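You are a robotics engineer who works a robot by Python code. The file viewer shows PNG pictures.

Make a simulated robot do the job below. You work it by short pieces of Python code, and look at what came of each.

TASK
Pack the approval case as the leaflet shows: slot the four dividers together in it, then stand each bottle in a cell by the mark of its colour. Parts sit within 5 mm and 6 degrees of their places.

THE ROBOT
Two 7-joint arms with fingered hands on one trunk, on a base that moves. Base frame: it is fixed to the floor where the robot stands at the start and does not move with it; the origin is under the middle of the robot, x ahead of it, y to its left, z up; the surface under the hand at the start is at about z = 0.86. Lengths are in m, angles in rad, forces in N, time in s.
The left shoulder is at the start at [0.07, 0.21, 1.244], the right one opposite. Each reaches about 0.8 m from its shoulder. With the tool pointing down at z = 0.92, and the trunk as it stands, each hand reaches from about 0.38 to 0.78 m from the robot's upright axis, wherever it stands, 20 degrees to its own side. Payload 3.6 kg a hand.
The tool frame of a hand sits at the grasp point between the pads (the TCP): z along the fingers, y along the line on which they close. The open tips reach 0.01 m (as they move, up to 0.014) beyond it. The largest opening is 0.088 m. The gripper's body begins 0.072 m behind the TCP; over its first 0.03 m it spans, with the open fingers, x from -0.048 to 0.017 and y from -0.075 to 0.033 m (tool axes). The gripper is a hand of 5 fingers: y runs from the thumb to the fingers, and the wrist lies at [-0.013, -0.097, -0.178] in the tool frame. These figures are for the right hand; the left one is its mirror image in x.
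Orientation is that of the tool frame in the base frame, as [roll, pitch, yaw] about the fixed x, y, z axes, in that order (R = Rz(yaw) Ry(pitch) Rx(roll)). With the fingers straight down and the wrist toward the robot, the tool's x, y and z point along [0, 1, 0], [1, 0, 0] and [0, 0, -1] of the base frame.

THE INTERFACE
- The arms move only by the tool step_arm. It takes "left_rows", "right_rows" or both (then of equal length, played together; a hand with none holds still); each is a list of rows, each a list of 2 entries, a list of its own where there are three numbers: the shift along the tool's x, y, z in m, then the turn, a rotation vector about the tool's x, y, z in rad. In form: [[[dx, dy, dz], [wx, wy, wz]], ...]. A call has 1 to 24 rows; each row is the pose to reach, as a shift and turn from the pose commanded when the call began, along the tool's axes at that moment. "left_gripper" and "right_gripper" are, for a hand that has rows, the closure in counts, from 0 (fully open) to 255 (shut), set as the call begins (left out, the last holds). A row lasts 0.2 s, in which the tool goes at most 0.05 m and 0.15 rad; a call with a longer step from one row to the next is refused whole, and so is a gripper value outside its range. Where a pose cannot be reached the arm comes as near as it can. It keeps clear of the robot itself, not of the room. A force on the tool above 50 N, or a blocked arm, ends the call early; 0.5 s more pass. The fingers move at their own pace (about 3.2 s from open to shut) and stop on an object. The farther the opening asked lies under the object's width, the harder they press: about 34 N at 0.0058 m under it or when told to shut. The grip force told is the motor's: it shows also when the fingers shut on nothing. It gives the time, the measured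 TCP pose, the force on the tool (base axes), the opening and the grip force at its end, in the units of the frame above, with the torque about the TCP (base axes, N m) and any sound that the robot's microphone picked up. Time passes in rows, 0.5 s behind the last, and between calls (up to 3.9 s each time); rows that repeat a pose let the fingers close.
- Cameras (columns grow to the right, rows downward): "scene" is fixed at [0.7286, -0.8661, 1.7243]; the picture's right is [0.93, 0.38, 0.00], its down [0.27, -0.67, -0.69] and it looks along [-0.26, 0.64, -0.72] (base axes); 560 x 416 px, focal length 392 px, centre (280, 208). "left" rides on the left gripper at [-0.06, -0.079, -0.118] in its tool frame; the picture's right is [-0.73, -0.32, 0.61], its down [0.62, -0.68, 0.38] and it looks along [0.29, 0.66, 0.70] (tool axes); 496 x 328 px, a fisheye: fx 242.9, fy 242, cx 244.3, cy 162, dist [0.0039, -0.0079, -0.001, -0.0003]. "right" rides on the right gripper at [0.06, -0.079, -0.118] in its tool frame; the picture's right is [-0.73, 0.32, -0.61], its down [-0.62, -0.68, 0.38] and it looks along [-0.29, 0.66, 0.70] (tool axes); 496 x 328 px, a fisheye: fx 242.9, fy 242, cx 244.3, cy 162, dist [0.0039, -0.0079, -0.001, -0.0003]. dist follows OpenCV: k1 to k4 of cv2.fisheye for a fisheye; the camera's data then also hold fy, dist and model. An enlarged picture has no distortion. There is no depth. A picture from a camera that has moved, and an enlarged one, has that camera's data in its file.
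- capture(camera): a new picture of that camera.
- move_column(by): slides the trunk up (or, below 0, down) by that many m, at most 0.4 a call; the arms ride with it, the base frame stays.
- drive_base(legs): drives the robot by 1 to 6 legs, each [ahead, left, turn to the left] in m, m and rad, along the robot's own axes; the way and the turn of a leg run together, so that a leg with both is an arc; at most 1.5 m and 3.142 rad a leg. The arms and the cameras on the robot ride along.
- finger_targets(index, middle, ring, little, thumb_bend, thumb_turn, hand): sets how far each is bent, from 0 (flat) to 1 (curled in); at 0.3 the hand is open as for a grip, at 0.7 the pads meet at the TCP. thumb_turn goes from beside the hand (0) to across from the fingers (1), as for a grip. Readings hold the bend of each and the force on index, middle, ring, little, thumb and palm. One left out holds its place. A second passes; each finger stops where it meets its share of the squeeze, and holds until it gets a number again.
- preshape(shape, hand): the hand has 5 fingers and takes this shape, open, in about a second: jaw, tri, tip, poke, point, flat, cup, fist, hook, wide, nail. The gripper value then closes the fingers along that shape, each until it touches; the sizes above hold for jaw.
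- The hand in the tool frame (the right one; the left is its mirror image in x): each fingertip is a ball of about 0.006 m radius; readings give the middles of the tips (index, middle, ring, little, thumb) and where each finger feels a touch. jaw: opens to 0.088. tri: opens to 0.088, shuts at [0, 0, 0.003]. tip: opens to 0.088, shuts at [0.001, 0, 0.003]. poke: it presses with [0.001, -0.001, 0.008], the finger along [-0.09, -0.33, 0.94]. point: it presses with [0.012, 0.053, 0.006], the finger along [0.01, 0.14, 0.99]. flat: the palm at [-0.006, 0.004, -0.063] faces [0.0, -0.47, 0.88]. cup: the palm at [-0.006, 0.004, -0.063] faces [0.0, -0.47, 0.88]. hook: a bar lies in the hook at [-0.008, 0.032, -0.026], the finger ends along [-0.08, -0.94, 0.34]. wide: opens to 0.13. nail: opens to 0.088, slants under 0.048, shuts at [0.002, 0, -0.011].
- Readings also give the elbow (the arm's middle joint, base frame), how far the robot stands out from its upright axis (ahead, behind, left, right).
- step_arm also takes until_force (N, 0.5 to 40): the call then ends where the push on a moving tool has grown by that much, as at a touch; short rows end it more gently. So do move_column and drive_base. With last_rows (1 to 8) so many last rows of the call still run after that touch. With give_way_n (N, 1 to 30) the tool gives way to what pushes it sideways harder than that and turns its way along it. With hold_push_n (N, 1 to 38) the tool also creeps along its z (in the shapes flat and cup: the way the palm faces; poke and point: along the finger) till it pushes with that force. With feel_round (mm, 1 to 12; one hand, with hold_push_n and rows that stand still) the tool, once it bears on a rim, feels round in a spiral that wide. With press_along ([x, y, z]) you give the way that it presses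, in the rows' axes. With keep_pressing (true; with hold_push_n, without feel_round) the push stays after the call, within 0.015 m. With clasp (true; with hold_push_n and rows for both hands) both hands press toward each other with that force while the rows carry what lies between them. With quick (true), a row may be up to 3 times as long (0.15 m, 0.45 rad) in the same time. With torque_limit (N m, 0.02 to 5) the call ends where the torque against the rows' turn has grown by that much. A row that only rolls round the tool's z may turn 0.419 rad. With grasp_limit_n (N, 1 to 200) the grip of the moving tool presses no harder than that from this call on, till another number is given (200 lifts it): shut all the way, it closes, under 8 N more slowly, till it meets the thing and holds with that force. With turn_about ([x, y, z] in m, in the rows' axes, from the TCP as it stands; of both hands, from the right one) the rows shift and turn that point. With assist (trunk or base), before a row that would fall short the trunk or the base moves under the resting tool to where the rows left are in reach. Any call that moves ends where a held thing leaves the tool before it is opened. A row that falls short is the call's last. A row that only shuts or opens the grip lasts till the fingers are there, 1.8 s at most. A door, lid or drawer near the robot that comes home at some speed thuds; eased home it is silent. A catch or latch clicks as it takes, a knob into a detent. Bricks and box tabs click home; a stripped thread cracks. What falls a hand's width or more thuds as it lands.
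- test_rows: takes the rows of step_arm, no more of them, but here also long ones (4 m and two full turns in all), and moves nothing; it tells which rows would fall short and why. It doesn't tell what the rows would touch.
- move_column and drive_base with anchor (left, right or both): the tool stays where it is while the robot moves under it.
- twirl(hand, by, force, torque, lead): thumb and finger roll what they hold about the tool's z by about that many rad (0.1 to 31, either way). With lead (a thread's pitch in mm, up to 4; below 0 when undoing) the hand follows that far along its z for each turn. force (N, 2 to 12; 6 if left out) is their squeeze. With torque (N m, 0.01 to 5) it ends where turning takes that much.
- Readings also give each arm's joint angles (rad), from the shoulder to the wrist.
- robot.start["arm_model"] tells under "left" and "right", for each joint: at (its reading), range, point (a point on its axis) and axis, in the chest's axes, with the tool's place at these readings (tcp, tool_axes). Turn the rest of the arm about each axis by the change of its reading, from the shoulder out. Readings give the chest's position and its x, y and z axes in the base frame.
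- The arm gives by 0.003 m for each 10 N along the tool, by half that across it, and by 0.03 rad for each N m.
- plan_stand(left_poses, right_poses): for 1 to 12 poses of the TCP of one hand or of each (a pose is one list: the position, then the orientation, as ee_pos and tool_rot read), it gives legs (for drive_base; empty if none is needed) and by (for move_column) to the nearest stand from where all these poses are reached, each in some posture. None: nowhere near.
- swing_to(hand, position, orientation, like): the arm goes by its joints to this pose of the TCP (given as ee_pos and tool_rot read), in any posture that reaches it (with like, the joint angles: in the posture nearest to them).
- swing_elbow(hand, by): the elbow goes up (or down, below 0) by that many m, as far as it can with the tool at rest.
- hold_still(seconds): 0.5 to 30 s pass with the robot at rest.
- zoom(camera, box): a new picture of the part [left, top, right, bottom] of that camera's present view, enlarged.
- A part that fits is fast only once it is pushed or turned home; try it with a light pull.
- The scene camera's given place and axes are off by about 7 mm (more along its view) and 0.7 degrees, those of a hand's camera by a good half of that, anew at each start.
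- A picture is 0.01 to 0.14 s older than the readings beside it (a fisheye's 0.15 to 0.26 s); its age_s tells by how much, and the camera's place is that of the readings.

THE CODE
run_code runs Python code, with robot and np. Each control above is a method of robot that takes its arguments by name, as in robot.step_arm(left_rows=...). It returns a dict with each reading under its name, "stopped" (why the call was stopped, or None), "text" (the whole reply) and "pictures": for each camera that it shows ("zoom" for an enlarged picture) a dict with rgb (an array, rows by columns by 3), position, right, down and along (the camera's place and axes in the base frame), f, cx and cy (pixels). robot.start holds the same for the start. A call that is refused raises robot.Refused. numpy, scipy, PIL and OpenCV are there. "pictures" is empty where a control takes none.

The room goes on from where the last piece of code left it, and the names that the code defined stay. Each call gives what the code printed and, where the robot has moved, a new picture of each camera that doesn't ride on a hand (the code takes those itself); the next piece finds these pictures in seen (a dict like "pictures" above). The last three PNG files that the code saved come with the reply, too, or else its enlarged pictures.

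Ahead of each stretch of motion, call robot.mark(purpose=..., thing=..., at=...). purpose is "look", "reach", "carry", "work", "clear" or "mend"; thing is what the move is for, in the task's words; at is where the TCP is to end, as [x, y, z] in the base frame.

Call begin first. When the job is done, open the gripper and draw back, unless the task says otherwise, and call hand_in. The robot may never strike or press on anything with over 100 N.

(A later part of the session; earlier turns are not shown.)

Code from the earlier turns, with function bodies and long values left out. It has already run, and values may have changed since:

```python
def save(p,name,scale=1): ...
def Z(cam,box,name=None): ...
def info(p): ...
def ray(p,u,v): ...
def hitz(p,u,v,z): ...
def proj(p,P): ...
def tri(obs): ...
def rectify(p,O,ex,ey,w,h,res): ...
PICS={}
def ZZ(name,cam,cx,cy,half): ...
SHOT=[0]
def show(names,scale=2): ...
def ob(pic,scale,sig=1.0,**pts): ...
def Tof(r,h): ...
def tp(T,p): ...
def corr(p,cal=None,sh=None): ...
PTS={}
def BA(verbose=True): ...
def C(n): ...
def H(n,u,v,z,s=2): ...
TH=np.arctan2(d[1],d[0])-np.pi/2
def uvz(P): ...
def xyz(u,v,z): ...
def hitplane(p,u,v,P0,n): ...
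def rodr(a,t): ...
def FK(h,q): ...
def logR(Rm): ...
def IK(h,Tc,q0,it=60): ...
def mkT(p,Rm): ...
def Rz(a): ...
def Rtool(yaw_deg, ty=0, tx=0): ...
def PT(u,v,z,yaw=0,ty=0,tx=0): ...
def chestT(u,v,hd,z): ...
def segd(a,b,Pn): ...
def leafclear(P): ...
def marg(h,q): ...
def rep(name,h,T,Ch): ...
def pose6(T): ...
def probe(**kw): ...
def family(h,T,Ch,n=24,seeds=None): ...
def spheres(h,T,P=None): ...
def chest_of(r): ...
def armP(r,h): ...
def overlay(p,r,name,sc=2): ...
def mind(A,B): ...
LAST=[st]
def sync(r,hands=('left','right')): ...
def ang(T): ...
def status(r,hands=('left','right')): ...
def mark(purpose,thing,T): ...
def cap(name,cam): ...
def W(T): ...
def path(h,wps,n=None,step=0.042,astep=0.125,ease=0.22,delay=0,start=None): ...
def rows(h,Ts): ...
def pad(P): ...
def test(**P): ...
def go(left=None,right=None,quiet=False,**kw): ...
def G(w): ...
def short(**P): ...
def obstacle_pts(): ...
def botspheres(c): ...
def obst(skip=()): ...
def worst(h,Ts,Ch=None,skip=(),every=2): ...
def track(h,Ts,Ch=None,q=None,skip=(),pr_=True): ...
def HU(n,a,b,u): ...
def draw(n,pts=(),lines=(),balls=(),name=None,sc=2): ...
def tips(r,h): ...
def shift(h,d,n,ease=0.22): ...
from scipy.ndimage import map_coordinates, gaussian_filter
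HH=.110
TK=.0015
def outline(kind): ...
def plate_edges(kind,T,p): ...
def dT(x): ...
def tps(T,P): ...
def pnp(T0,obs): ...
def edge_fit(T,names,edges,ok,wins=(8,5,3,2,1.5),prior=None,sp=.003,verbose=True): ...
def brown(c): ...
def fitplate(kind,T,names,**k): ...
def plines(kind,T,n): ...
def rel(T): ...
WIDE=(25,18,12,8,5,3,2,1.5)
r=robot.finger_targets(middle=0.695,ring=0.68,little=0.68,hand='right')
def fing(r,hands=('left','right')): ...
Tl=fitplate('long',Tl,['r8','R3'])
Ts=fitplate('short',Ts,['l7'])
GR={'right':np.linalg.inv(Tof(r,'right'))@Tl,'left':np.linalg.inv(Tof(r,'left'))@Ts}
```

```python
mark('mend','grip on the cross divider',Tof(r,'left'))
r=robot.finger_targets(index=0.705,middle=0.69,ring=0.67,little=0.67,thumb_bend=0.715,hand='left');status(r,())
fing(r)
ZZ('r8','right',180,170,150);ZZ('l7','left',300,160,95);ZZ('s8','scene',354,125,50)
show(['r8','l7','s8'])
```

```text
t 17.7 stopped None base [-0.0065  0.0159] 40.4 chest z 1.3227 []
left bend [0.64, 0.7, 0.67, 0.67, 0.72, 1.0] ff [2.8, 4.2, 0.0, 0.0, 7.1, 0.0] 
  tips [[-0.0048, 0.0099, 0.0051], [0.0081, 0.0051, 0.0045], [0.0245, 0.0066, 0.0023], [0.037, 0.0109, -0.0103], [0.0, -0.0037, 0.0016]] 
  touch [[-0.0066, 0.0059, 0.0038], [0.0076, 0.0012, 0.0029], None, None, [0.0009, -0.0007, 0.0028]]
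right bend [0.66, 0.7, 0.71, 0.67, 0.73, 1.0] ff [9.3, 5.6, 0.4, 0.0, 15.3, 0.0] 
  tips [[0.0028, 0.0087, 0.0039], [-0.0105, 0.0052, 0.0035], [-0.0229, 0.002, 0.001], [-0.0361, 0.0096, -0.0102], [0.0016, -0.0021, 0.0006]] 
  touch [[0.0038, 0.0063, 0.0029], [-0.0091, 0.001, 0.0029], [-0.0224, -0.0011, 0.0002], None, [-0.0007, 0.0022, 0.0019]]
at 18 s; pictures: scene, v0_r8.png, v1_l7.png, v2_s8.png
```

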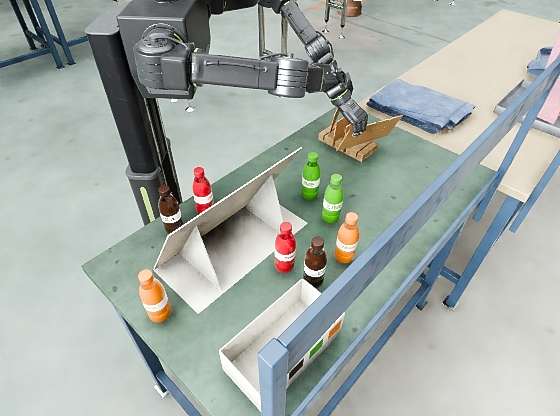

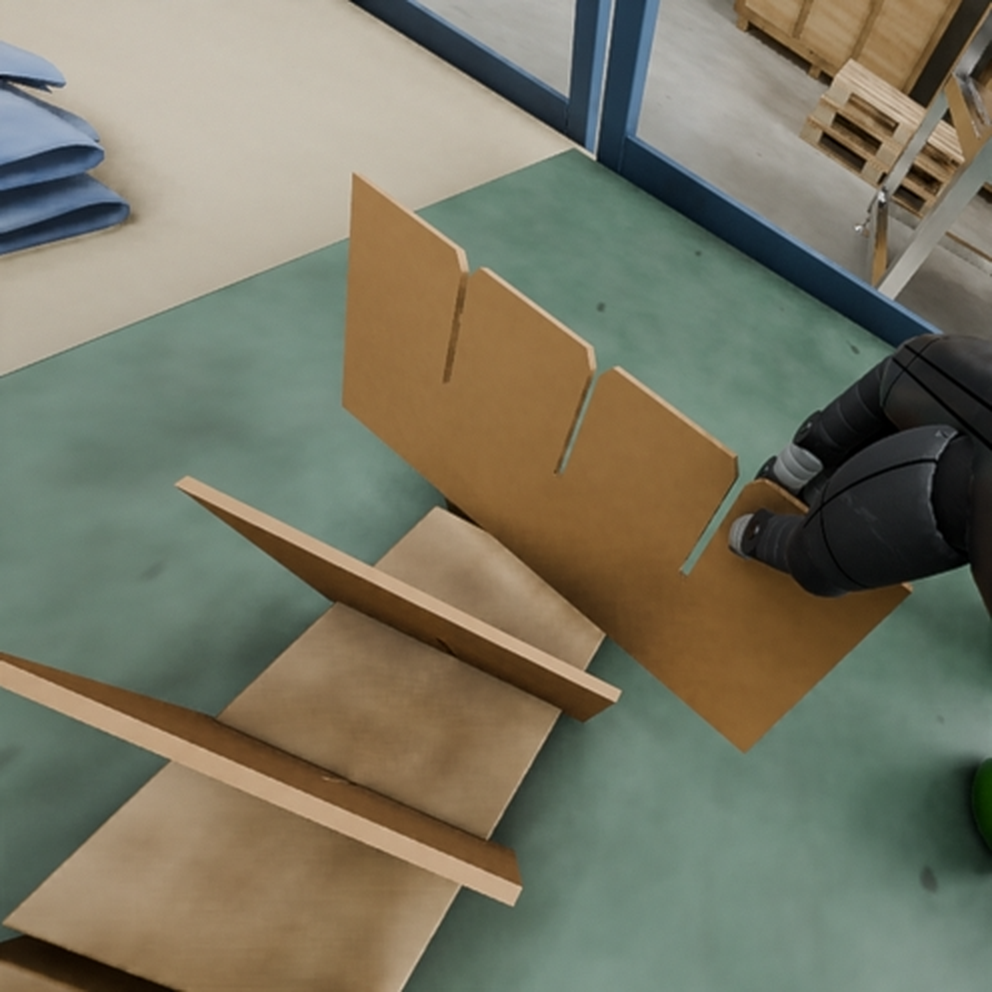

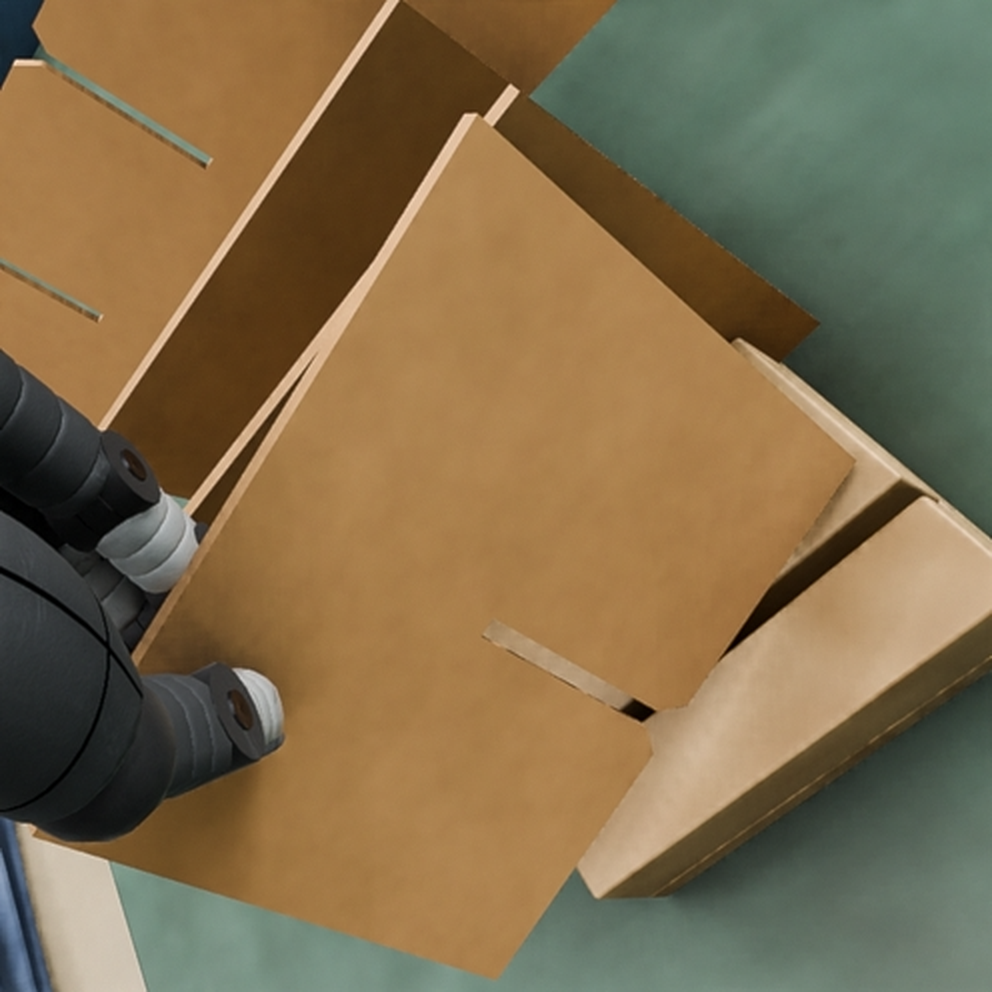

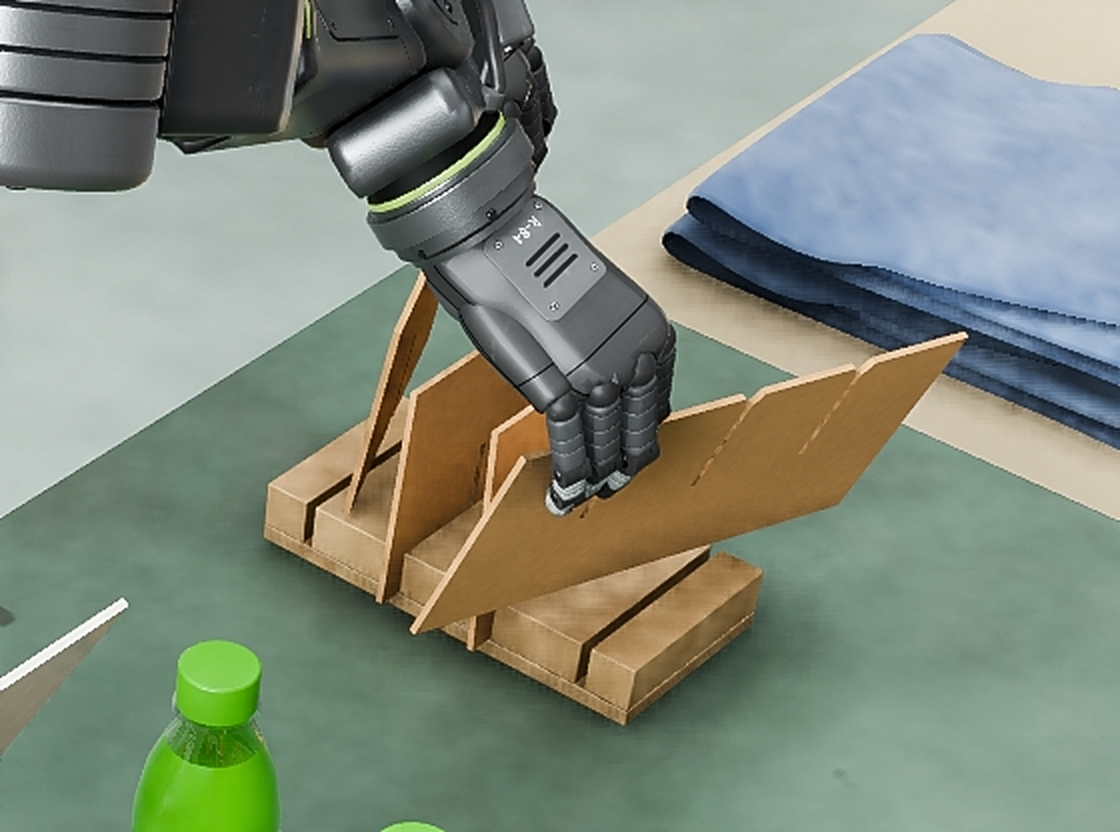

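```python
Tl=fitplate('long',Tl,['s8'],wins=WIDE);print('scene',W(Tl));Tl=fitplate('long',Tl,['r8'],wins=WIDE);print('hand',W(Tl))
Ts=pnp(Ts,[('l7',(-.0615,-TK,0),(477,113)),('l7',(-.0615,-TK,HH),(857,458)),('l7',(.0615,-TK,HH),(499,980)),('l7',(.0615,-TK,0),(34,837))])
Ts=fitplate('short',Ts,['l7']);print(W(Ts))
r=robot.finger_targets(index=0.70,hand='left');status(r,())
fing(r)
ZZ('r8','right',180,170,150);ZZ('l7','left',305,165,100);ZZ('s8','scene',354,125,50)
Tl=fitplate('long',Tl,['s8'],wins=WIDE);print('scene',W(Tl));Tl=fitplate('long',Tl,['r8'],wins=WIDE);print('hand',W(Tl))
Ts=fitplate('short',Ts,['l7'],wins=(40,30)+WIDE);print(W(Ts))
draw('l7',lines=plines('short',Ts,'l7'));draw('s8',lines=plines('long',Tl,'s8')+plines('short',Ts,'s8'))
```

```text
edges [(380, 0.13)] sd mm/deg [0.96 0.55 0.93] [0.03 0.06 0.03]
scene [  0.4712   0.5079   1.0077 -14.1093  -6.0356  19.6695]
edges [(367, 0.13)] sd mm/deg [0.04 0.06 0.04] [0.03 0.03 0.02]
hand [  0.47     0.5089   1.0056 -14.1346  -6.1058  19.6053]
pnp res [-0.  -0.1 -0.   0.2  0.1 -0.1  0.   0. ]
edges [(200, 0.1)] sd mm/deg [0.04 0.04 0.03] [0.02 0.02 0.04]
[ 0.3064  0.5135  1.0079 20.0847  9.1263 10.5184]
t 19.1 stopped None base [-0.0065  0.0159] 40.4 chest z 1.3227 []
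left bend [0.7, 0.7, 0.67, 0.67, 0.7, 1.0] ff [2.6, 1.7, 0.0, 0.1, 4.3, 0.0] 
  tips [[-0.0058, 0.0066, 0.0031], [0.0073, 0.0056, 0.0035], [0.0245, 0.0066, 0.0023], [0.037, 0.0109, -0.0103], [-0.0003, -0.0061, 0.0014]] 
  touch [[-0.0062, 0.0025, 0.0027], [0.0076, 0.0007, 0.0028], None, None, [0.0004, -0.0024, 0.0034]]
right bend [0.66, 0.7, 0.71, 0.67, 0.73, 1.0] ff [9.3, 5.6, 0.3, 0.0, 15.3, 0.0] 
  tips [[0.0028, 0.0087, 0.0039], [-0.0105, 0.0052, 0.0035], [-0.0229, 0.002, 0.001], [-0.0361, 0.0096, -0.0102], [0.0016, -0.0021, 0.0006]] 
  touch [[0.0043, 0.0063, 0.0017], [-0.0086, 0.0003, 0.0036], [-0.0222, -0.0018, 0.0002], None, [0.0005, 0.0019, 0.0019]]
edges [(378, 0.14)] sd mm/deg [0.96 0.54 0.93] [0.03 0.06 0.03]
scene [  0.4713   0.5077   1.0078 -14.1037  -6.0436  19.6744]
edges [(368, 0.13)] sd mm/deg [0.04 0.06 0.05] [0.03 0.03 0.02]
hand [  0.47     0.5089   1.0056 -14.1389  -6.1095  19.601 ]
edges [(121, 0.08)] sd mm/deg [0.03 0.09 0.09] [0.03 0.04 0.05]
[0.2909 0.5118 1.027  0.3893 0.2277 3.4038]
at 19 s; pictures: scene, d_l7.png, d_s8.png
```

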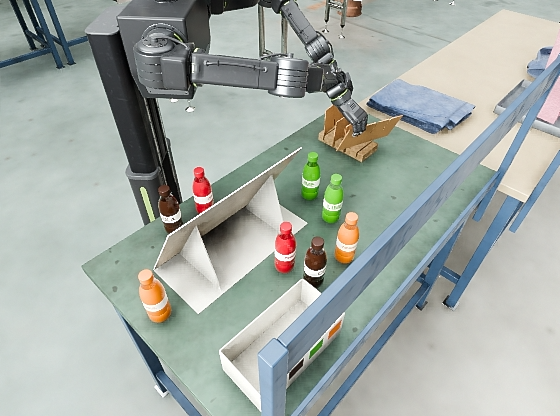

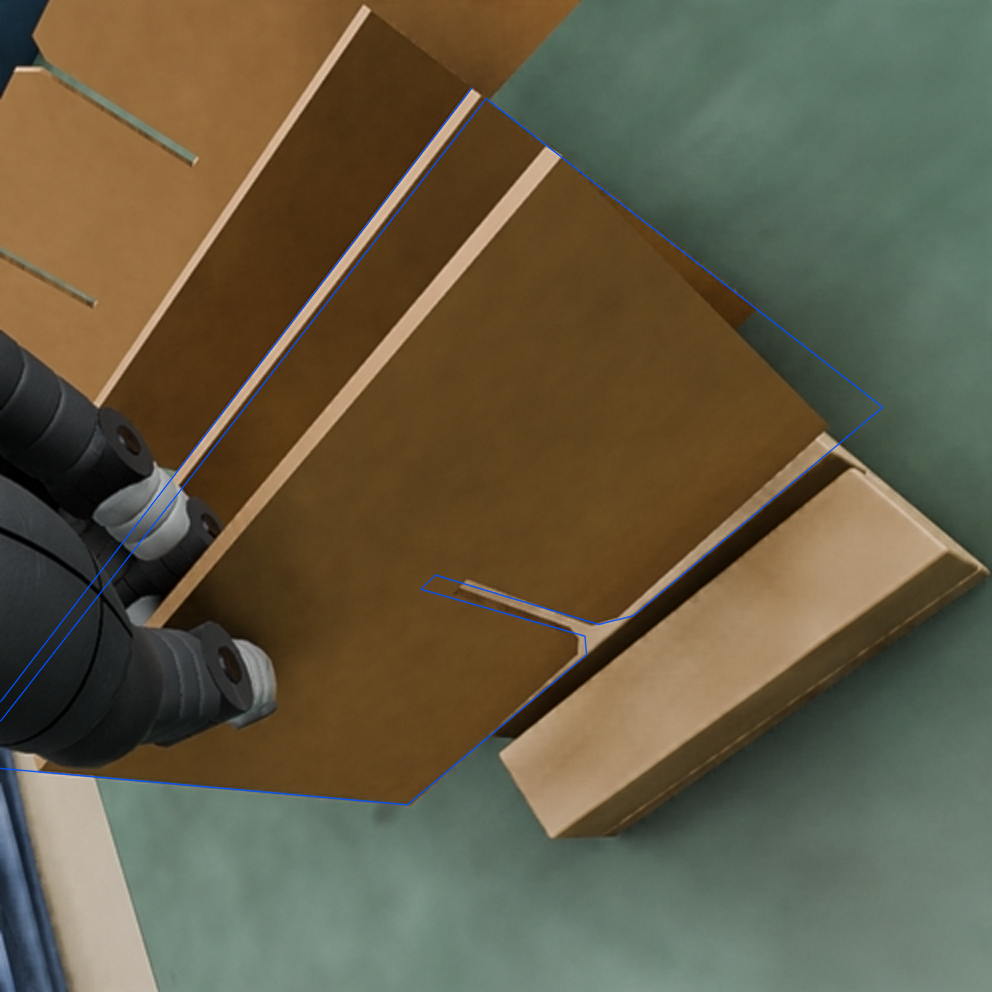

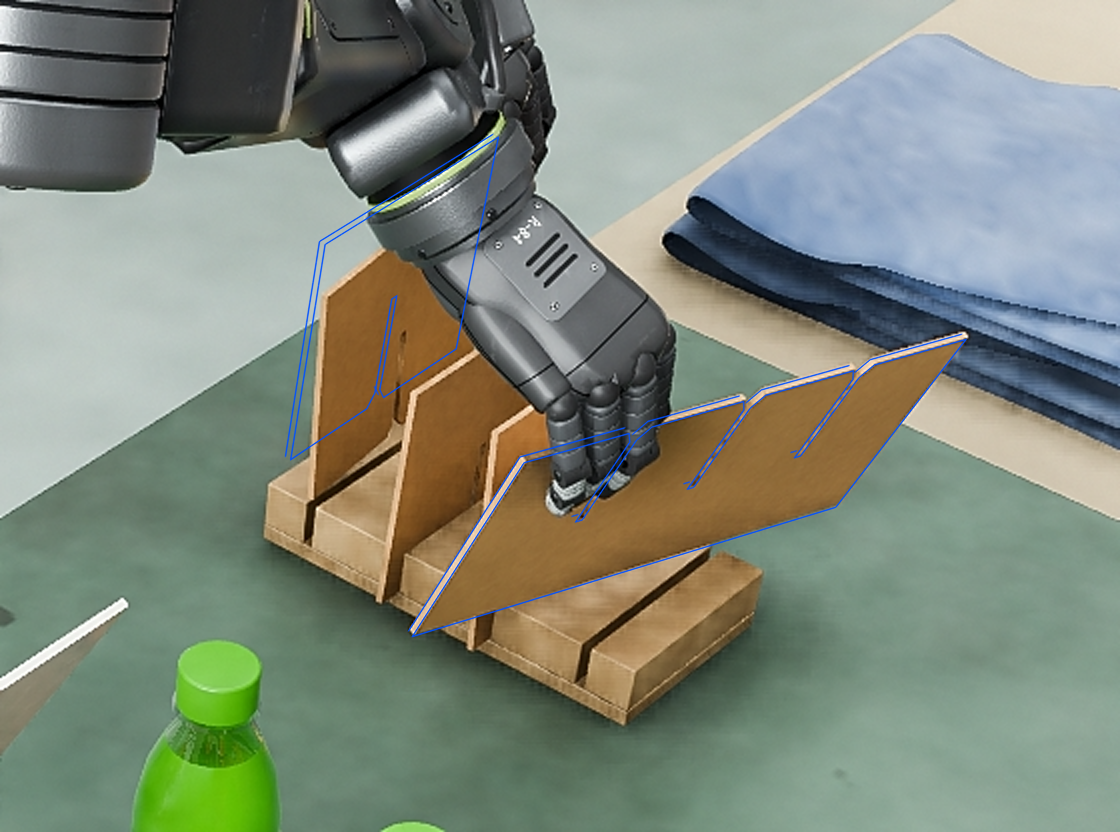

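```python
Ts=pnp(Ts,[('l7',(-.0615,-TK,0),(561,157)),('l7',(-.0615,-TK,HH),(823,433)),('l7',(.0615,-TK,HH),(409,804)),('l7',(.0615,-TK,0),(37,772))])
Ts=fitplate('short',Ts,['l7']);print(W(Ts))
r=robot.finger_targets(index=0.708,middle=0.704,thumb_bend=0.715,hand='left');status(r,())
fing(r)
ZZ('l7','left',305,165,100);ZZ('s8','scene',354,125,50)
Ts=fitplate('short',Ts,['l7'],wins=(14,10,8,5,3,2,1.5));print(W(Ts))
draw('l7',lines=plines('short',Ts,'l7'));draw('s8',lines=plines('long',Tl,'s8')+plines('short',Ts,'s8'))
```

```text
pnp res [ 0.1  0.8  0.4 -1.6 -0.9  1.4  0.1 -0.7]
edges [(198, 0.11)] sd mm/deg [0.03 0.05 0.06] [0.02 0.02 0.03]
[0.2937 0.5115 1.0096 4.2178 4.6257 0.0075]
t 20.0 stopped None base [-0.0065  0.0159] 40.4 chest z 1.3227 []
left bend [0.66, 0.7, 0.67, 0.67, 0.7, 1.0] ff [2.7, 1.4, 0.0, 0.0, 4.2, 0.0] 
  tips [[-0.0032, 0.0078, 0.0045], [0.0081, 0.0067, 0.0031], [0.0245, 0.0066, 0.0023], [0.037, 0.0109, -0.0103], [0.0, -0.0039, 0.002]] 
  touch [[-0.0041, 0.0039, 0.004], [0.0086, 0.0022, 0.0019], None, None, [0.0013, 0.0002, 0.0034]]
right bend [0.66, 0.7, 0.71, 0.67, 0.73, 1.0] ff [9.4, 5.6, 0.4, 0.0, 15.4, 0.0] 
  tips [[0.0028, 0.0087, 0.0039], [-0.0105, 0.0052, 0.0035], [-0.0229, 0.002, 0.001], [-0.0361, 0.0096, -0.0102], [0.0016, -0.0021, 0.0006]] 
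  touch [[0.0037, 0.0061, 0.0028], [-0.0093, 0.0005, 0.003], [-0.0224, -0.0012, 0.0009], None, [-0.0006, 0.0017, 0.0017]]
edges [(116, 0.26)] sd mm/deg [0.07 0.1  0.1 ] [0.05 0.05 0.08]
[ 0.3001  0.5087  1.0122 11.7446  9.7372  7.851 ]
at 20 s; pictures: scene, d_l7.png, d_s8.png
```

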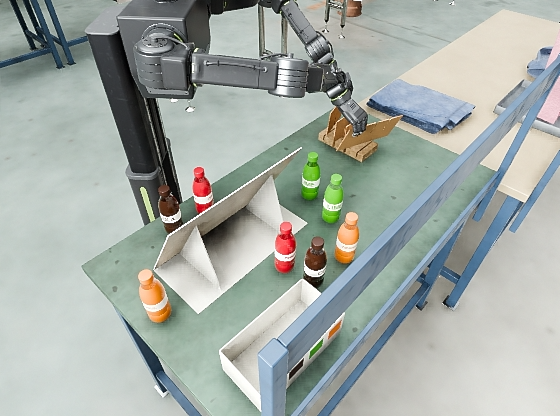

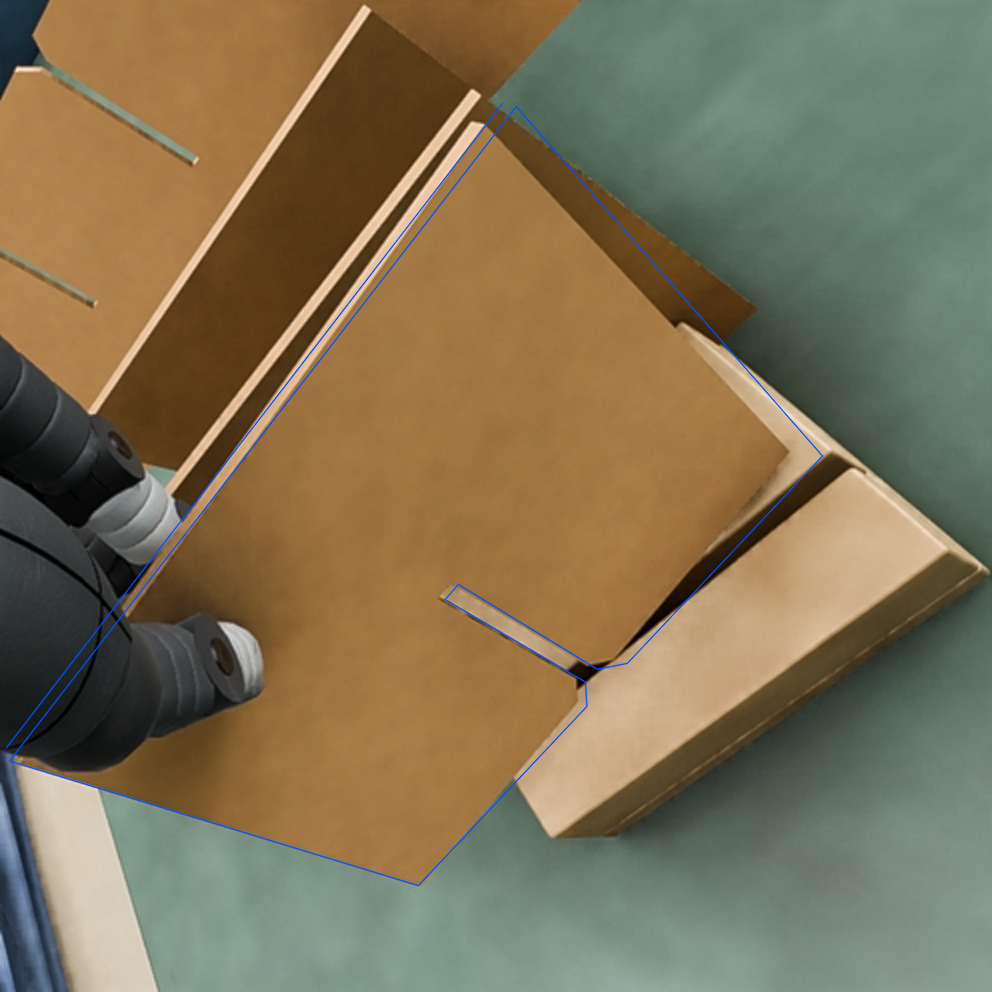

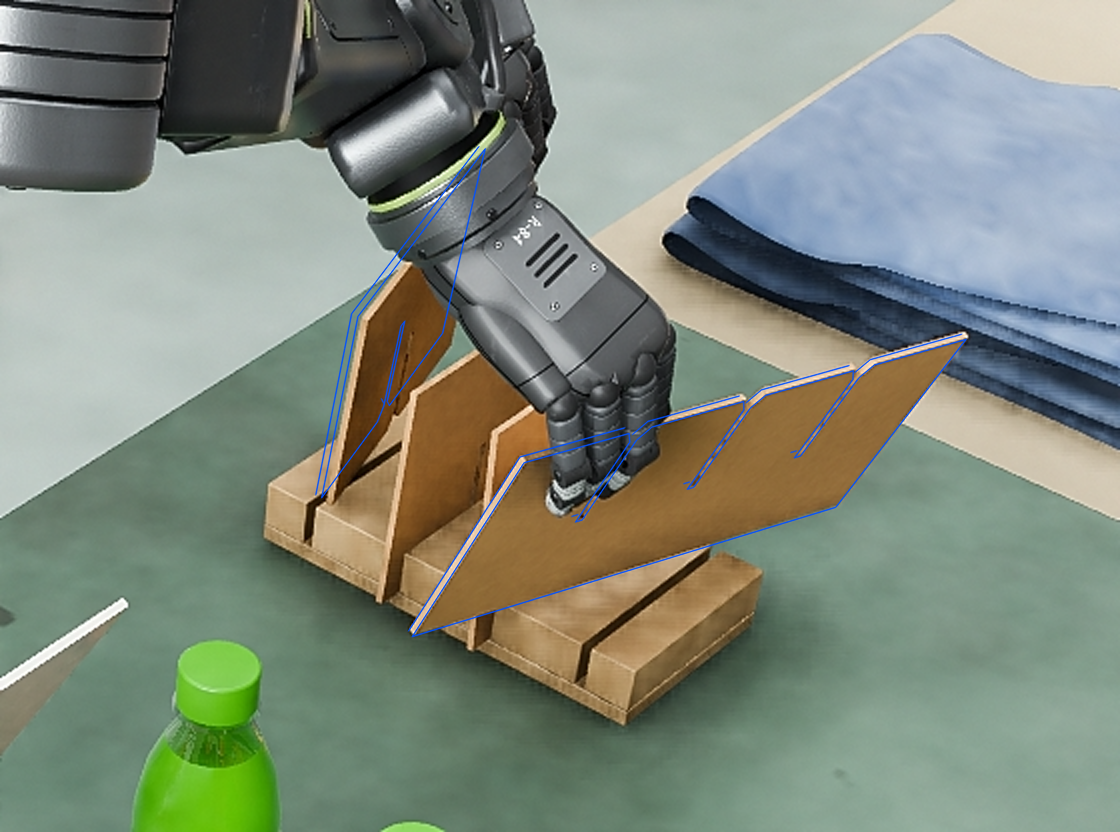

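```python
Ts=pnp(Ts,[('l7',(-.0615,-TK,0),(483,124)),('l7',(-.0615,-TK,HH),(790,452)),('l7',(.0615,-TK,HH),(418,886)),('l7',(.0615,-TK,0),(16,763))])
Ts=fitplate('short',Ts,['l7']);print(W(Ts),uvz(tp(Ts,(-.0615,0,HH))))
r=robot.hold_still(seconds=0.5);status(r,())
fing(r);print(r['left_mean force'],r['right_mean force'],r['left_grasp_force'],r['left_width'])
ZZ('l7','left',305,165,100);ZZ('s8','scene',354,125,50)
Ts=fitplate('short',Ts,['l7'],wins=(14,10,8,5,3,2,1.5));print(W(Ts))
draw('l7',lines=plines('short',Ts,'l7'))
```

```text
pnp res [-0.1 -0.2  0.   0.2 -0.1 -0.1  0.2  0.1]
edges [(202, 0.1)] sd mm/deg [0.04 0.04 0.04] [0.03 0.03 0.05]
[ 0.3043  0.5122  1.0082 14.6598  9.9153  7.7063] [0.3007 0.468  0.8902]
t 20.5 stopped None base [-0.0065  0.0159] 40.4 chest z 1.3227 []
left bend [0.66, 0.7, 0.67, 0.67, 0.7, 1.0] ff [2.8, 1.4, 0.0, 0.0, 4.2, 0.0] 
  tips [[-0.0032, 0.0078, 0.0045], [0.0081, 0.0067, 0.0031], [0.0245, 0.0066, 0.0023], [0.037, 0.0109, -0.0103], [0.0, -0.0039, 0.002]] 
  touch [[-0.0037, 0.0038, 0.0043], [0.0091, 0.0015, 0.0014], None, None, [0.0005, 0.0002, 0.0042]]
right bend [0.66, 0.7, 0.71, 0.67, 0.73, 1.0] ff [9.2, 5.5, 0.4, 0.1, 15.3, 0.0] 
  tips [[0.0028, 0.0087, 0.0039], [-0.0105, 0.0052, 0.0035], [-0.0229, 0.002, 0.001], [-0.0361, 0.0096, -0.0102], [0.0016, -0.0021, 0.0006]] 
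  touch [[0.0038, 0.006, 0.003], [-0.0085, 0.001, 0.0031], [-0.022, -0.0023, 0.0002], None, [-0.0002, 0.0027, 0.0019]]
[-0.04, -0.08, 0.29] [-0.2, 0.01, 0.19] 4.6 0.0002
edges [(189, 0.11)] sd mm/deg [0.04 0.04 0.04] [0.02 0.02 0.05]
[ 0.3026  0.512   1.0087 11.951   8.5738  6.9487]
at 21 s; pictures: scene, d_l7.png
```

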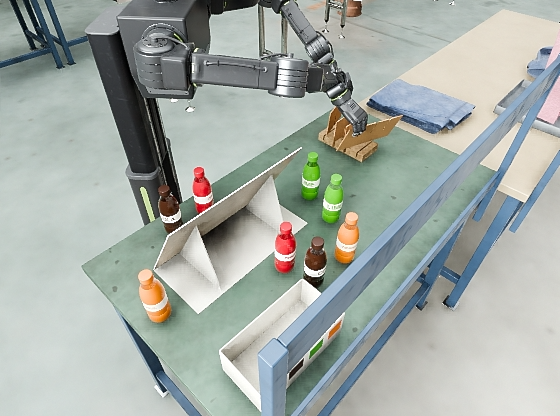

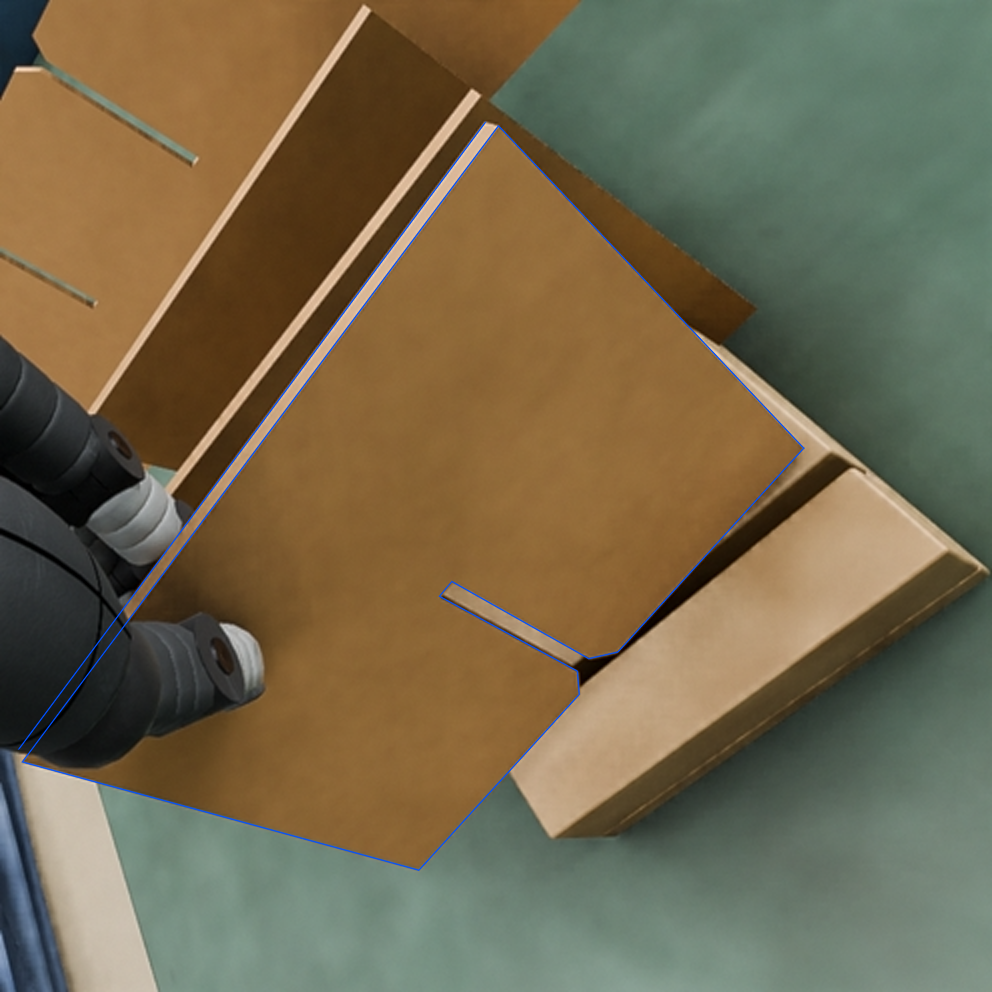

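```python
r=robot.finger_targets(index=0.735,middle=0.712,thumb_bend=0.738,hand='left');status(r,())
fing(r,['left'])
ZZ('l7','left',305,165,100);ZZ('s8','scene',354,125,50)
def refit(kind,T,names,pivot):
    # try several starts round the pinch, keep the one whose outline has the most support
    best=None
    for dy in (0,-7,7,-14,14):
        for dx in (0,-7,7):
            Pv=mkT(pivot,np.eye(3));T0=T@Pv@dT(np.r_[0,0,0,np.radians([dx,0,dy])])@np.linalg.inv(Pv)
            T1=fitplate(kind,T0,names,wins=(20,14,10,7,4,2,1.5),verbose=False,sp=.005);sc=support(kind,T1,names)
            if best is None or sc>best[0]:best=(sc,T1)
            if sc>0.8:break
        if best[0]>0.8:break
    print('support %.2f'%best[0]);return fitplate(kind,best[1],names,wins=(2,1.5))
def support(kind,T,names):
    ok=[]
    for n in names:
        p=C(n);im=gaussian_filter(np.asarray(p['rgb']).astype(float),(.5,.5,0))
        for a,b in plate_edges(kind,T,p):
            if np.linalg.norm(b-a)<.02:continue
            X=tps(T,np.linspace(a,b,int(np.linalg.norm(b-a)/.004))[1:-1]);c=proj(p,X);d=np.gradient(c,axis=0);d/=np.linalg.norm(d,axis=1)[:,None];nr=np.c_[-d[:,1],d[:,0]]
            m=(c>3).all(1)&(c[:,0]<im.shape[1]-3)&(c[:,1]<im.shape[0]-3)
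            S=lambda q:np.stack([map_coordinates(im[...,k],[q[:,1]-.5,q[:,0]-.5],order=1) for k in range(3)],-1)
            ok+=list((np.linalg.norm(S(c+nr)-S(c-nr),axis=1)>7)[m])
    return float(np.mean(ok))
Ts=refit('short',Ts,['l7'],(.025,0,.018));print(W(Ts))
draw('l7',lines=plines('short',Ts,'l7'));draw('s8',lines=plines('long',Tl,'s8')+plines('short',Ts,'s8'))
```

```text
t 21.4 stopped None base [-0.0065  0.0159] 40.4 chest z 1.3227 []
left bend [0.64, 0.71, 0.67, 0.67, 0.72, 1.0] ff [4.1, 5.2, 0.0, 0.0, 9.2, 0.0] 
  tips [[-0.0057, 0.0102, 0.0047], [0.0094, 0.0046, 0.0008], [0.0245, 0.0066, 0.0023], [0.037, 0.0109, -0.0103], [-0.0024, -0.0034, 0.0015]] 
  touch [[-0.0077, 0.0069, 0.0043], [0.0064, 0.0003, 0.001], None, None, [-0.0008, 0.0003, 0.0018]]
support 0.84
edges [(167, 0.2)] sd mm/deg [0.08 0.07 0.05] [0.03 0.06 0.08]
[ 0.308   0.5121  1.0101 22.8402  9.6239  5.7686]
at 21 s; pictures: scene, d_l7.png, d_s8.png
```

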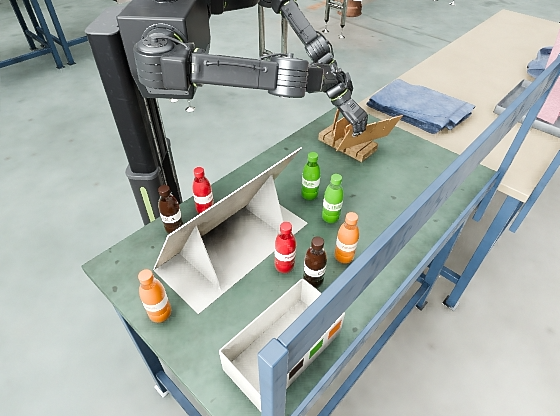

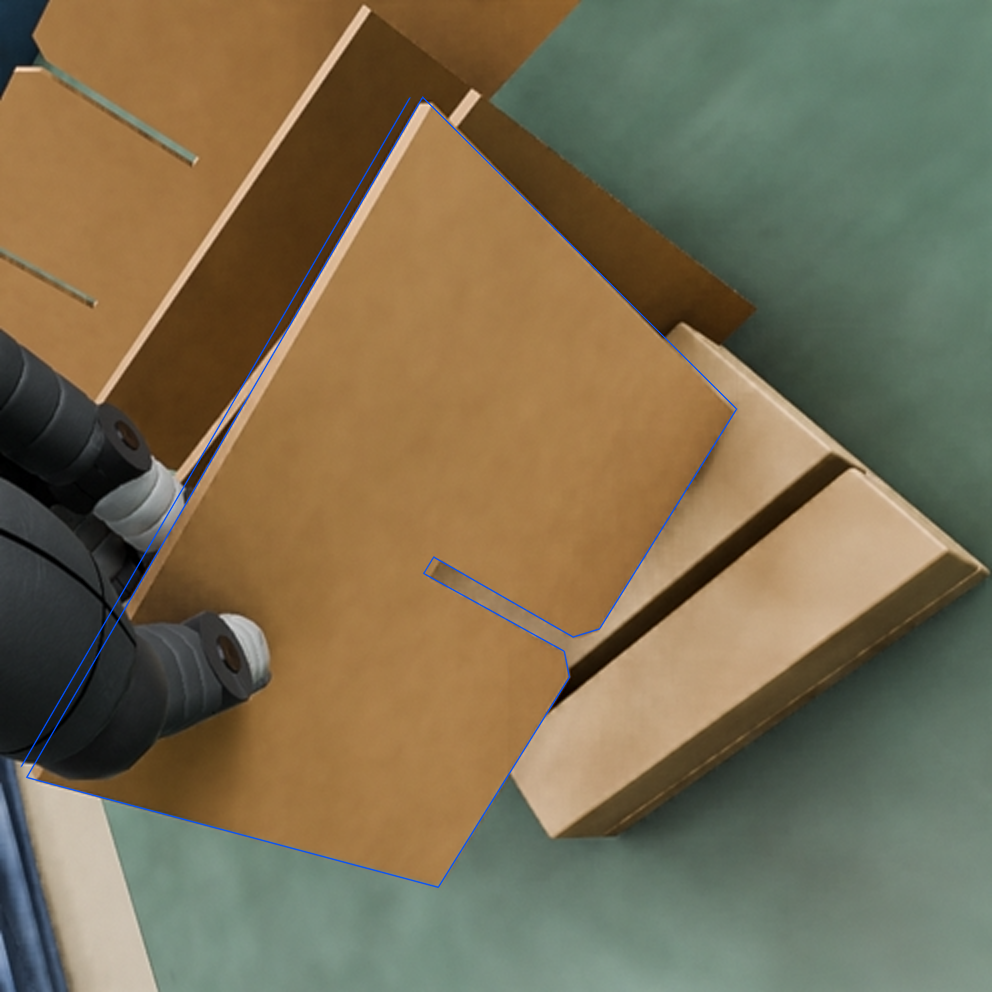

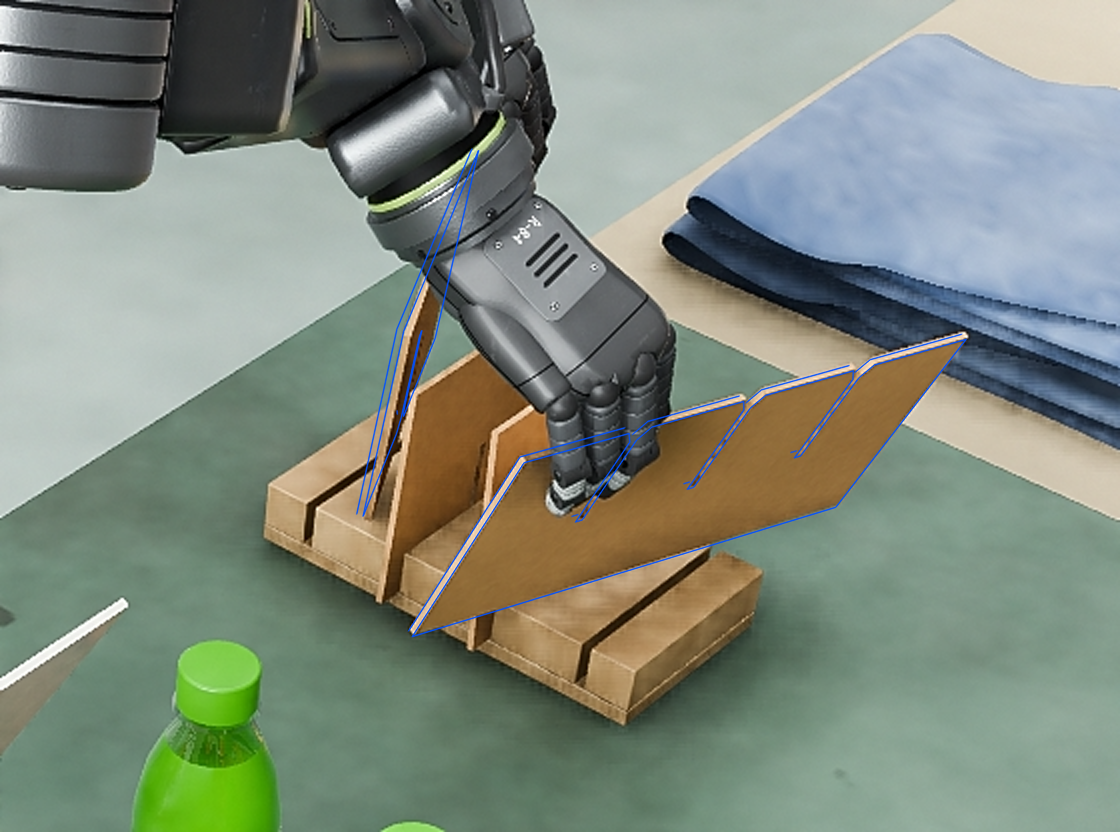

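```python
def fitbest(kind,T,names,wins=(8,5,3,2,1.5)):
    T=fitplate(kind,T,names,wins=wins,verbose=False,sp=.004);c=[(support(kind,T,names),T)]
    for d in ([0,.002,0,.018,0,0],[0,-.002,0,-.018,0,0],[0,0,.002,0,0,0],[0,0,-.002,0,0,0],[0,.003,0,.027,0,0],[0,-.003,0,-.027,0,0]):
        T1=fitplate(kind,T@dT(np.array(d)),names,wins=(5,3,2,1.5),verbose=False,sp=.004);c.append((support(kind,T1,names),T1))
    sc,T=max(c,key=lambda a:a[0]);print('support %.2f'%sc,end=' ');return fitplate(kind,T,names,wins=(2,1.5))
Ts=fitbest('short',Ts,['l7']);print(W(Ts))
GR={'right':np.linalg.inv(Tof(r,'right'))@Tl,'left':np.linalg.inv(Tof(r,'left'))@Ts};print({h:rel(g) for h,g in GR.items()})
for h in GR: print(h,'tips in plate frame',(tps(np.linalg.inv(GR[h]),r[h+'_fingertips'])*1000).round(1).tolist())
cc=np.mean([uvz(PTS[k]) for k in ('rimNL','rimNR','rimFL','rimFR')],0);print(cc)
CASE=PT(cc[0],cc[1],.95,-1.9)
def hand_for(h,Tp): return Tp@np.linalg.inv(GR[h])
def long_at(dz=0): return CASE@mkT([0,0,-.0235-dz],np.eye(3))
def short_at(x,dz=0): return long_at(dz)@mkT([x,0,0],Rz(np.pi/2))
print(W(short_at(.063)),W(hand_for('left',short_at(.063))),W(hand_for('right',long_at())))
print('hand-hand',mind(spheres('right',hand_for('right',long_at())),spheres('left',hand_for('left',short_at(.063)))),'obst',mind(spheres('left',hand_for('left',short_at(.063))),obst()),mind(spheres('right',hand_for('right',long_at())),obst()))
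for s_ in [(0.16,-0.08,-14,1.32),(0.17,-0.1,-13,1.32)]:
    print(s_)
    for t_ in [('R','right',hand_for('right',long_at())),('R up','right',hand_for('right',long_at(.12))),('L','left',hand_for('left',short_at(.063))),('L up','left',hand_for('left',short_at(.063,.13)))]: rep(*t_,chestT(*s_))
```

```text
support 0.95 edges [(204, 0.09)] sd mm/deg [0.04 0.04 0.03] [0.02 0.03 0.04]
[ 0.3074  0.5117  1.0085 23.072   9.9292  4.8721]
{'right': array([ 72.61,  27.66,  15.01, -21.51,  13.82,  21.49]), 'left': array([-22.71,  15.49, -16.9 ,  -4.32, -22.79,   8.87])}
right tips in plate frame [[-71.5, 3.8, 14.9], [-84.5, 5.1, 19.2], [-97.4, 5.8, 21.4], [-111.5, 14.2, 12.0], [-76.4, -6.4, 16.1]]
left tips in plate frame [[19.2, 5.4, 19.7], [35.0, 5.2, 14.6], [48.2, 12.9, 13.8], [57.1, 19.1, -0.9], [27.3, -6.3, 18.0]]
[ 0.7358 -0.2425  0.9499]
[  0.7379  -0.1795   0.9735 -91.9      0.       0.    ] [   0.766    -0.1778    0.9578 -113.8202    7.6962   -8.2472] [  0.7291  -0.3198   0.9583  18.7882  15.0544 -21.6132]
hand-hand 0.09030952244195149 obst 0.045736904765766064 0.08614481891224457
(0.16, -0.08, -14, 1.32)
  R          d=0.499 marg=0.65 clr=0.079 elbow=[ 0.37 -0.52  1.24] ez=[1.05,1.25] q=[ 1.28  0.66 -1.92  1.38 -0.55 -0.07  2.31]
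  R up       d=0.453 marg=0.89 clr=0.108 elbow=[ 0.35 -0.55  1.27] ez=[1.07,1.36] q=[ 1.36  0.81 -1.65  1.63  1.09 -0.32  0.67]
  L          d=0.592 marg=0.33 clr=0.062 elbow=[0.57 0.07 1.22] ez=[1.17,1.24] q=[ 1.27  0.19 -1.75  0.54  2.5  -1.08 -1.82]
  L up       d=0.561 marg=0.35 clr=0.127 elbow=[0.58 0.12 1.31] ez=[1.22,1.34] q=[ 1.55  0.37 -1.82  0.92  2.51 -1.06 -1.55]
(0.17, -0.1, -13, 1.32)
  R          d=0.483 marg=0.70 clr=0.085 elbow=[ 0.38 -0.54  1.23] ez=[1.04,1.28] q=[ 1.24  0.69 -1.87  1.47 -0.15 -0.14  1.88]
  R up       d=0.435 marg=0.80 clr=0.108 elbow=[ 0.35 -0.57  1.24] ez=[1.06,1.39] q=[ 1.22  0.83 -1.47  1.71  0.94 -0.43  0.74]
  L          d=0.581 marg=0.39 clr=0.068 elbow=[0.58 0.08 1.23] ez=[1.16,1.25] q=[ 1.28  0.28 -1.77  0.71  2.48 -1.03 -1.78]
  L up       d=0.550 marg=0.36 clr=0.129 elbow=[0.59 0.12 1.31] ez=[1.22,1.34] q=[ 1.56  0.42 -1.83  1.03  2.5  -1.04 -1.54]
at 21 s; pictures: none, as the robot has not moved
```

```python
ZZ('l8','left',450,285,45);ZZ('r9','right',300,290,40);print(info(PICS['l8']))
def base_lines(Ch,z,a=.267,b=.235):
    return [tps(Ch,[[a,b,z-Ch[2,3]],[a,-b,z-Ch[2,3]],[-.267,-b,z-Ch[2,3]],[-.267,b,z-Ch[2,3]],[a,b,z-Ch[2,3]]])]
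draw('l8',lines=base_lines(chest_of(r),.2))
```

```text
({'position': [0.3617, 0.3415, 1.0965], 'right': [-0.4995, -0.3878, -0.7748], 'down': [-0.3811, 0.9014, -0.2055], 'along': [0.778, 0.1925, -0.598], 'f': 282.0, 'cx': -108.9, 'cy': -108.9, 'age_s': 0.214, 'cam': 'left', 'shot': 12}, (496, 496, 3))
at 21 s; pictures: d_l8.png
```

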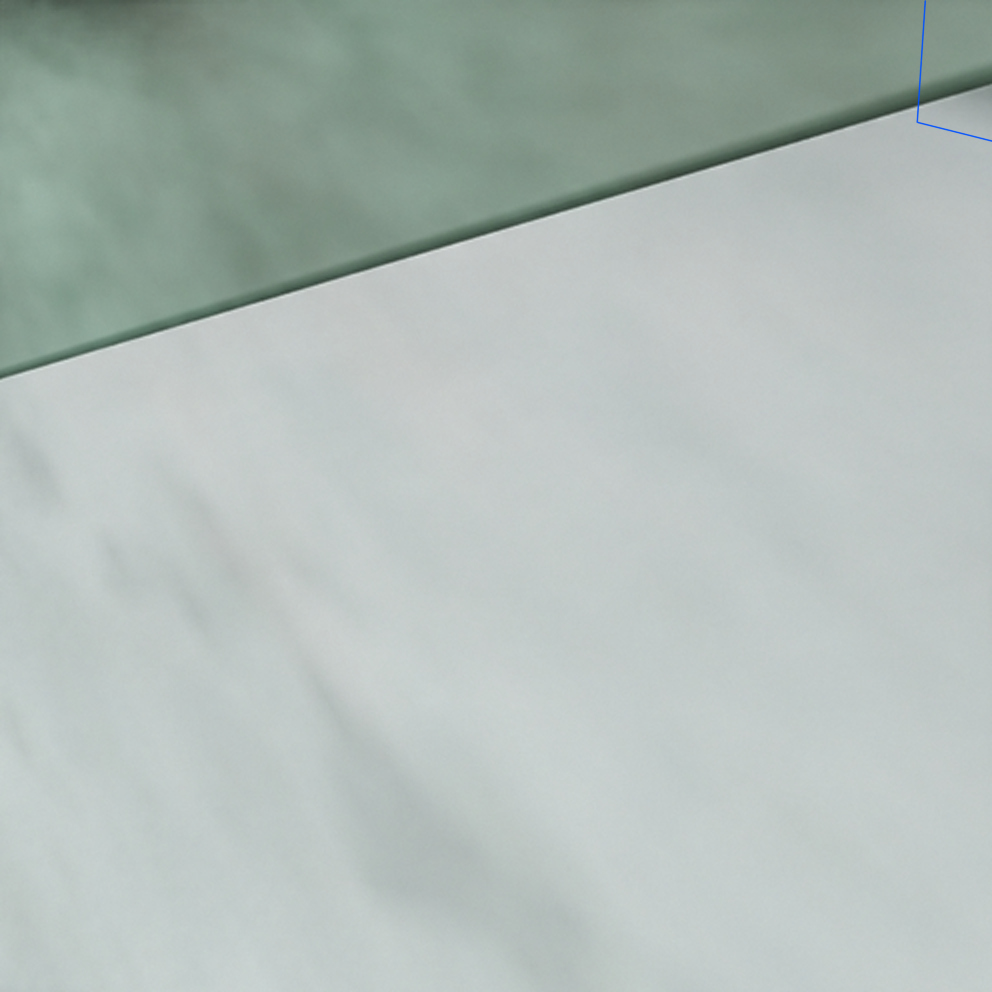

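```python
p=Z('left',[480,190,496,328]);p['cam']='left';p['shot']=SHOT[0];PICS['l8']=p;print(info(p))
draw('l8',lines=base_lines(chest_of(r),.2))
def probe(**kw):
    rr=robot.plan_stand(**kw)
    if rr.get('legs') is None: return rr['text']
    x,y,a=LAST[0]['robot x, y, heading']
    for l in rr['legs']:
        x+=l[0]*np.cos(a)-l[1]*np.sin(a);y+=l[0]*np.sin(a)+l[1]*np.cos(a);a+=l[2]
    return uvz(np.array([x,y,0]))[:2].round(3).tolist(),float(round(np.degrees(a-TH),1)),rr['by']
print(r['stands out'])
RP=[pose6(hand_for('right',long_at()))]
for x in (.063,0,-.063,-.12):
    print(x,probe(left_poses=[pose6(hand_for('left',short_at(x)))],right_poses=RP),probe(left_poses=[pose6(hand_for('left',short_at(x))),pose6(PT(.45,.3,1.0,-30))]),probe(left_poses=[pose6(hand_for('left',short_at(x))),pose6(PT(.342,.537,.96,0,15))]))
for v in (-.5,-.6,-.7,-.8,-.9,-1.0): print(v,probe(right_poses=[pose6(PT(.55,v,1.05,-20))],left_poses=[pose6(PT(.6,.3,1.0))]))
```

```text
({'position': [0.3617, 0.3415, 1.0965], 'right': [-0.4995, -0.3878, -0.7748], 'down': [-0.3811, 0.9014, -0.2055], 'along': [0.778, 0.1925, -0.598], 'f': 252.2, 'cx': -45.0, 'cy': -45.0, 'age_s': 0.214, 'cam': 'left', 'shot': 12}, (496, 496, 3))
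[0.638, 0.267, 0.51, 0.272]
0.063 ([0.148, -0.05], -19.6, -0.1) ([0.091, -0.098], -49.6, -0.1) ([0.148, -0.05], -19.6, -0.1)
0 legs: None
by: None ([0.091, -0.098], -49.6, -0.1) ([0.091, -0.098], -49.6, -0.1)
-0.063 ([0.731, -0.735], -49.6, -0.1) ([0.091, -0.098], -49.6, -0.1) ([0.091, -0.098], -49.6, -0.1)
-0.12 ([0.731, -0.735], -49.6, -0.2) ([0.091, -0.098], -49.6, -0.1) ([0.091, -0.098], -49.6, -0.1)
-0.5 ([0.148, -0.05], 25.4, 0.0)
-0.6 ([0.148, -0.05], 25.4, 0.0)
-0.7 ([0.091, -0.098], 25.4, -0.1)
-0.8 ([0.091, -0.098], 10.4, -0.1)
-0.9 legs: None
by: None
-1.0 legs: None
by: None
at 21 s; pictures: scene, d_l8.png
```

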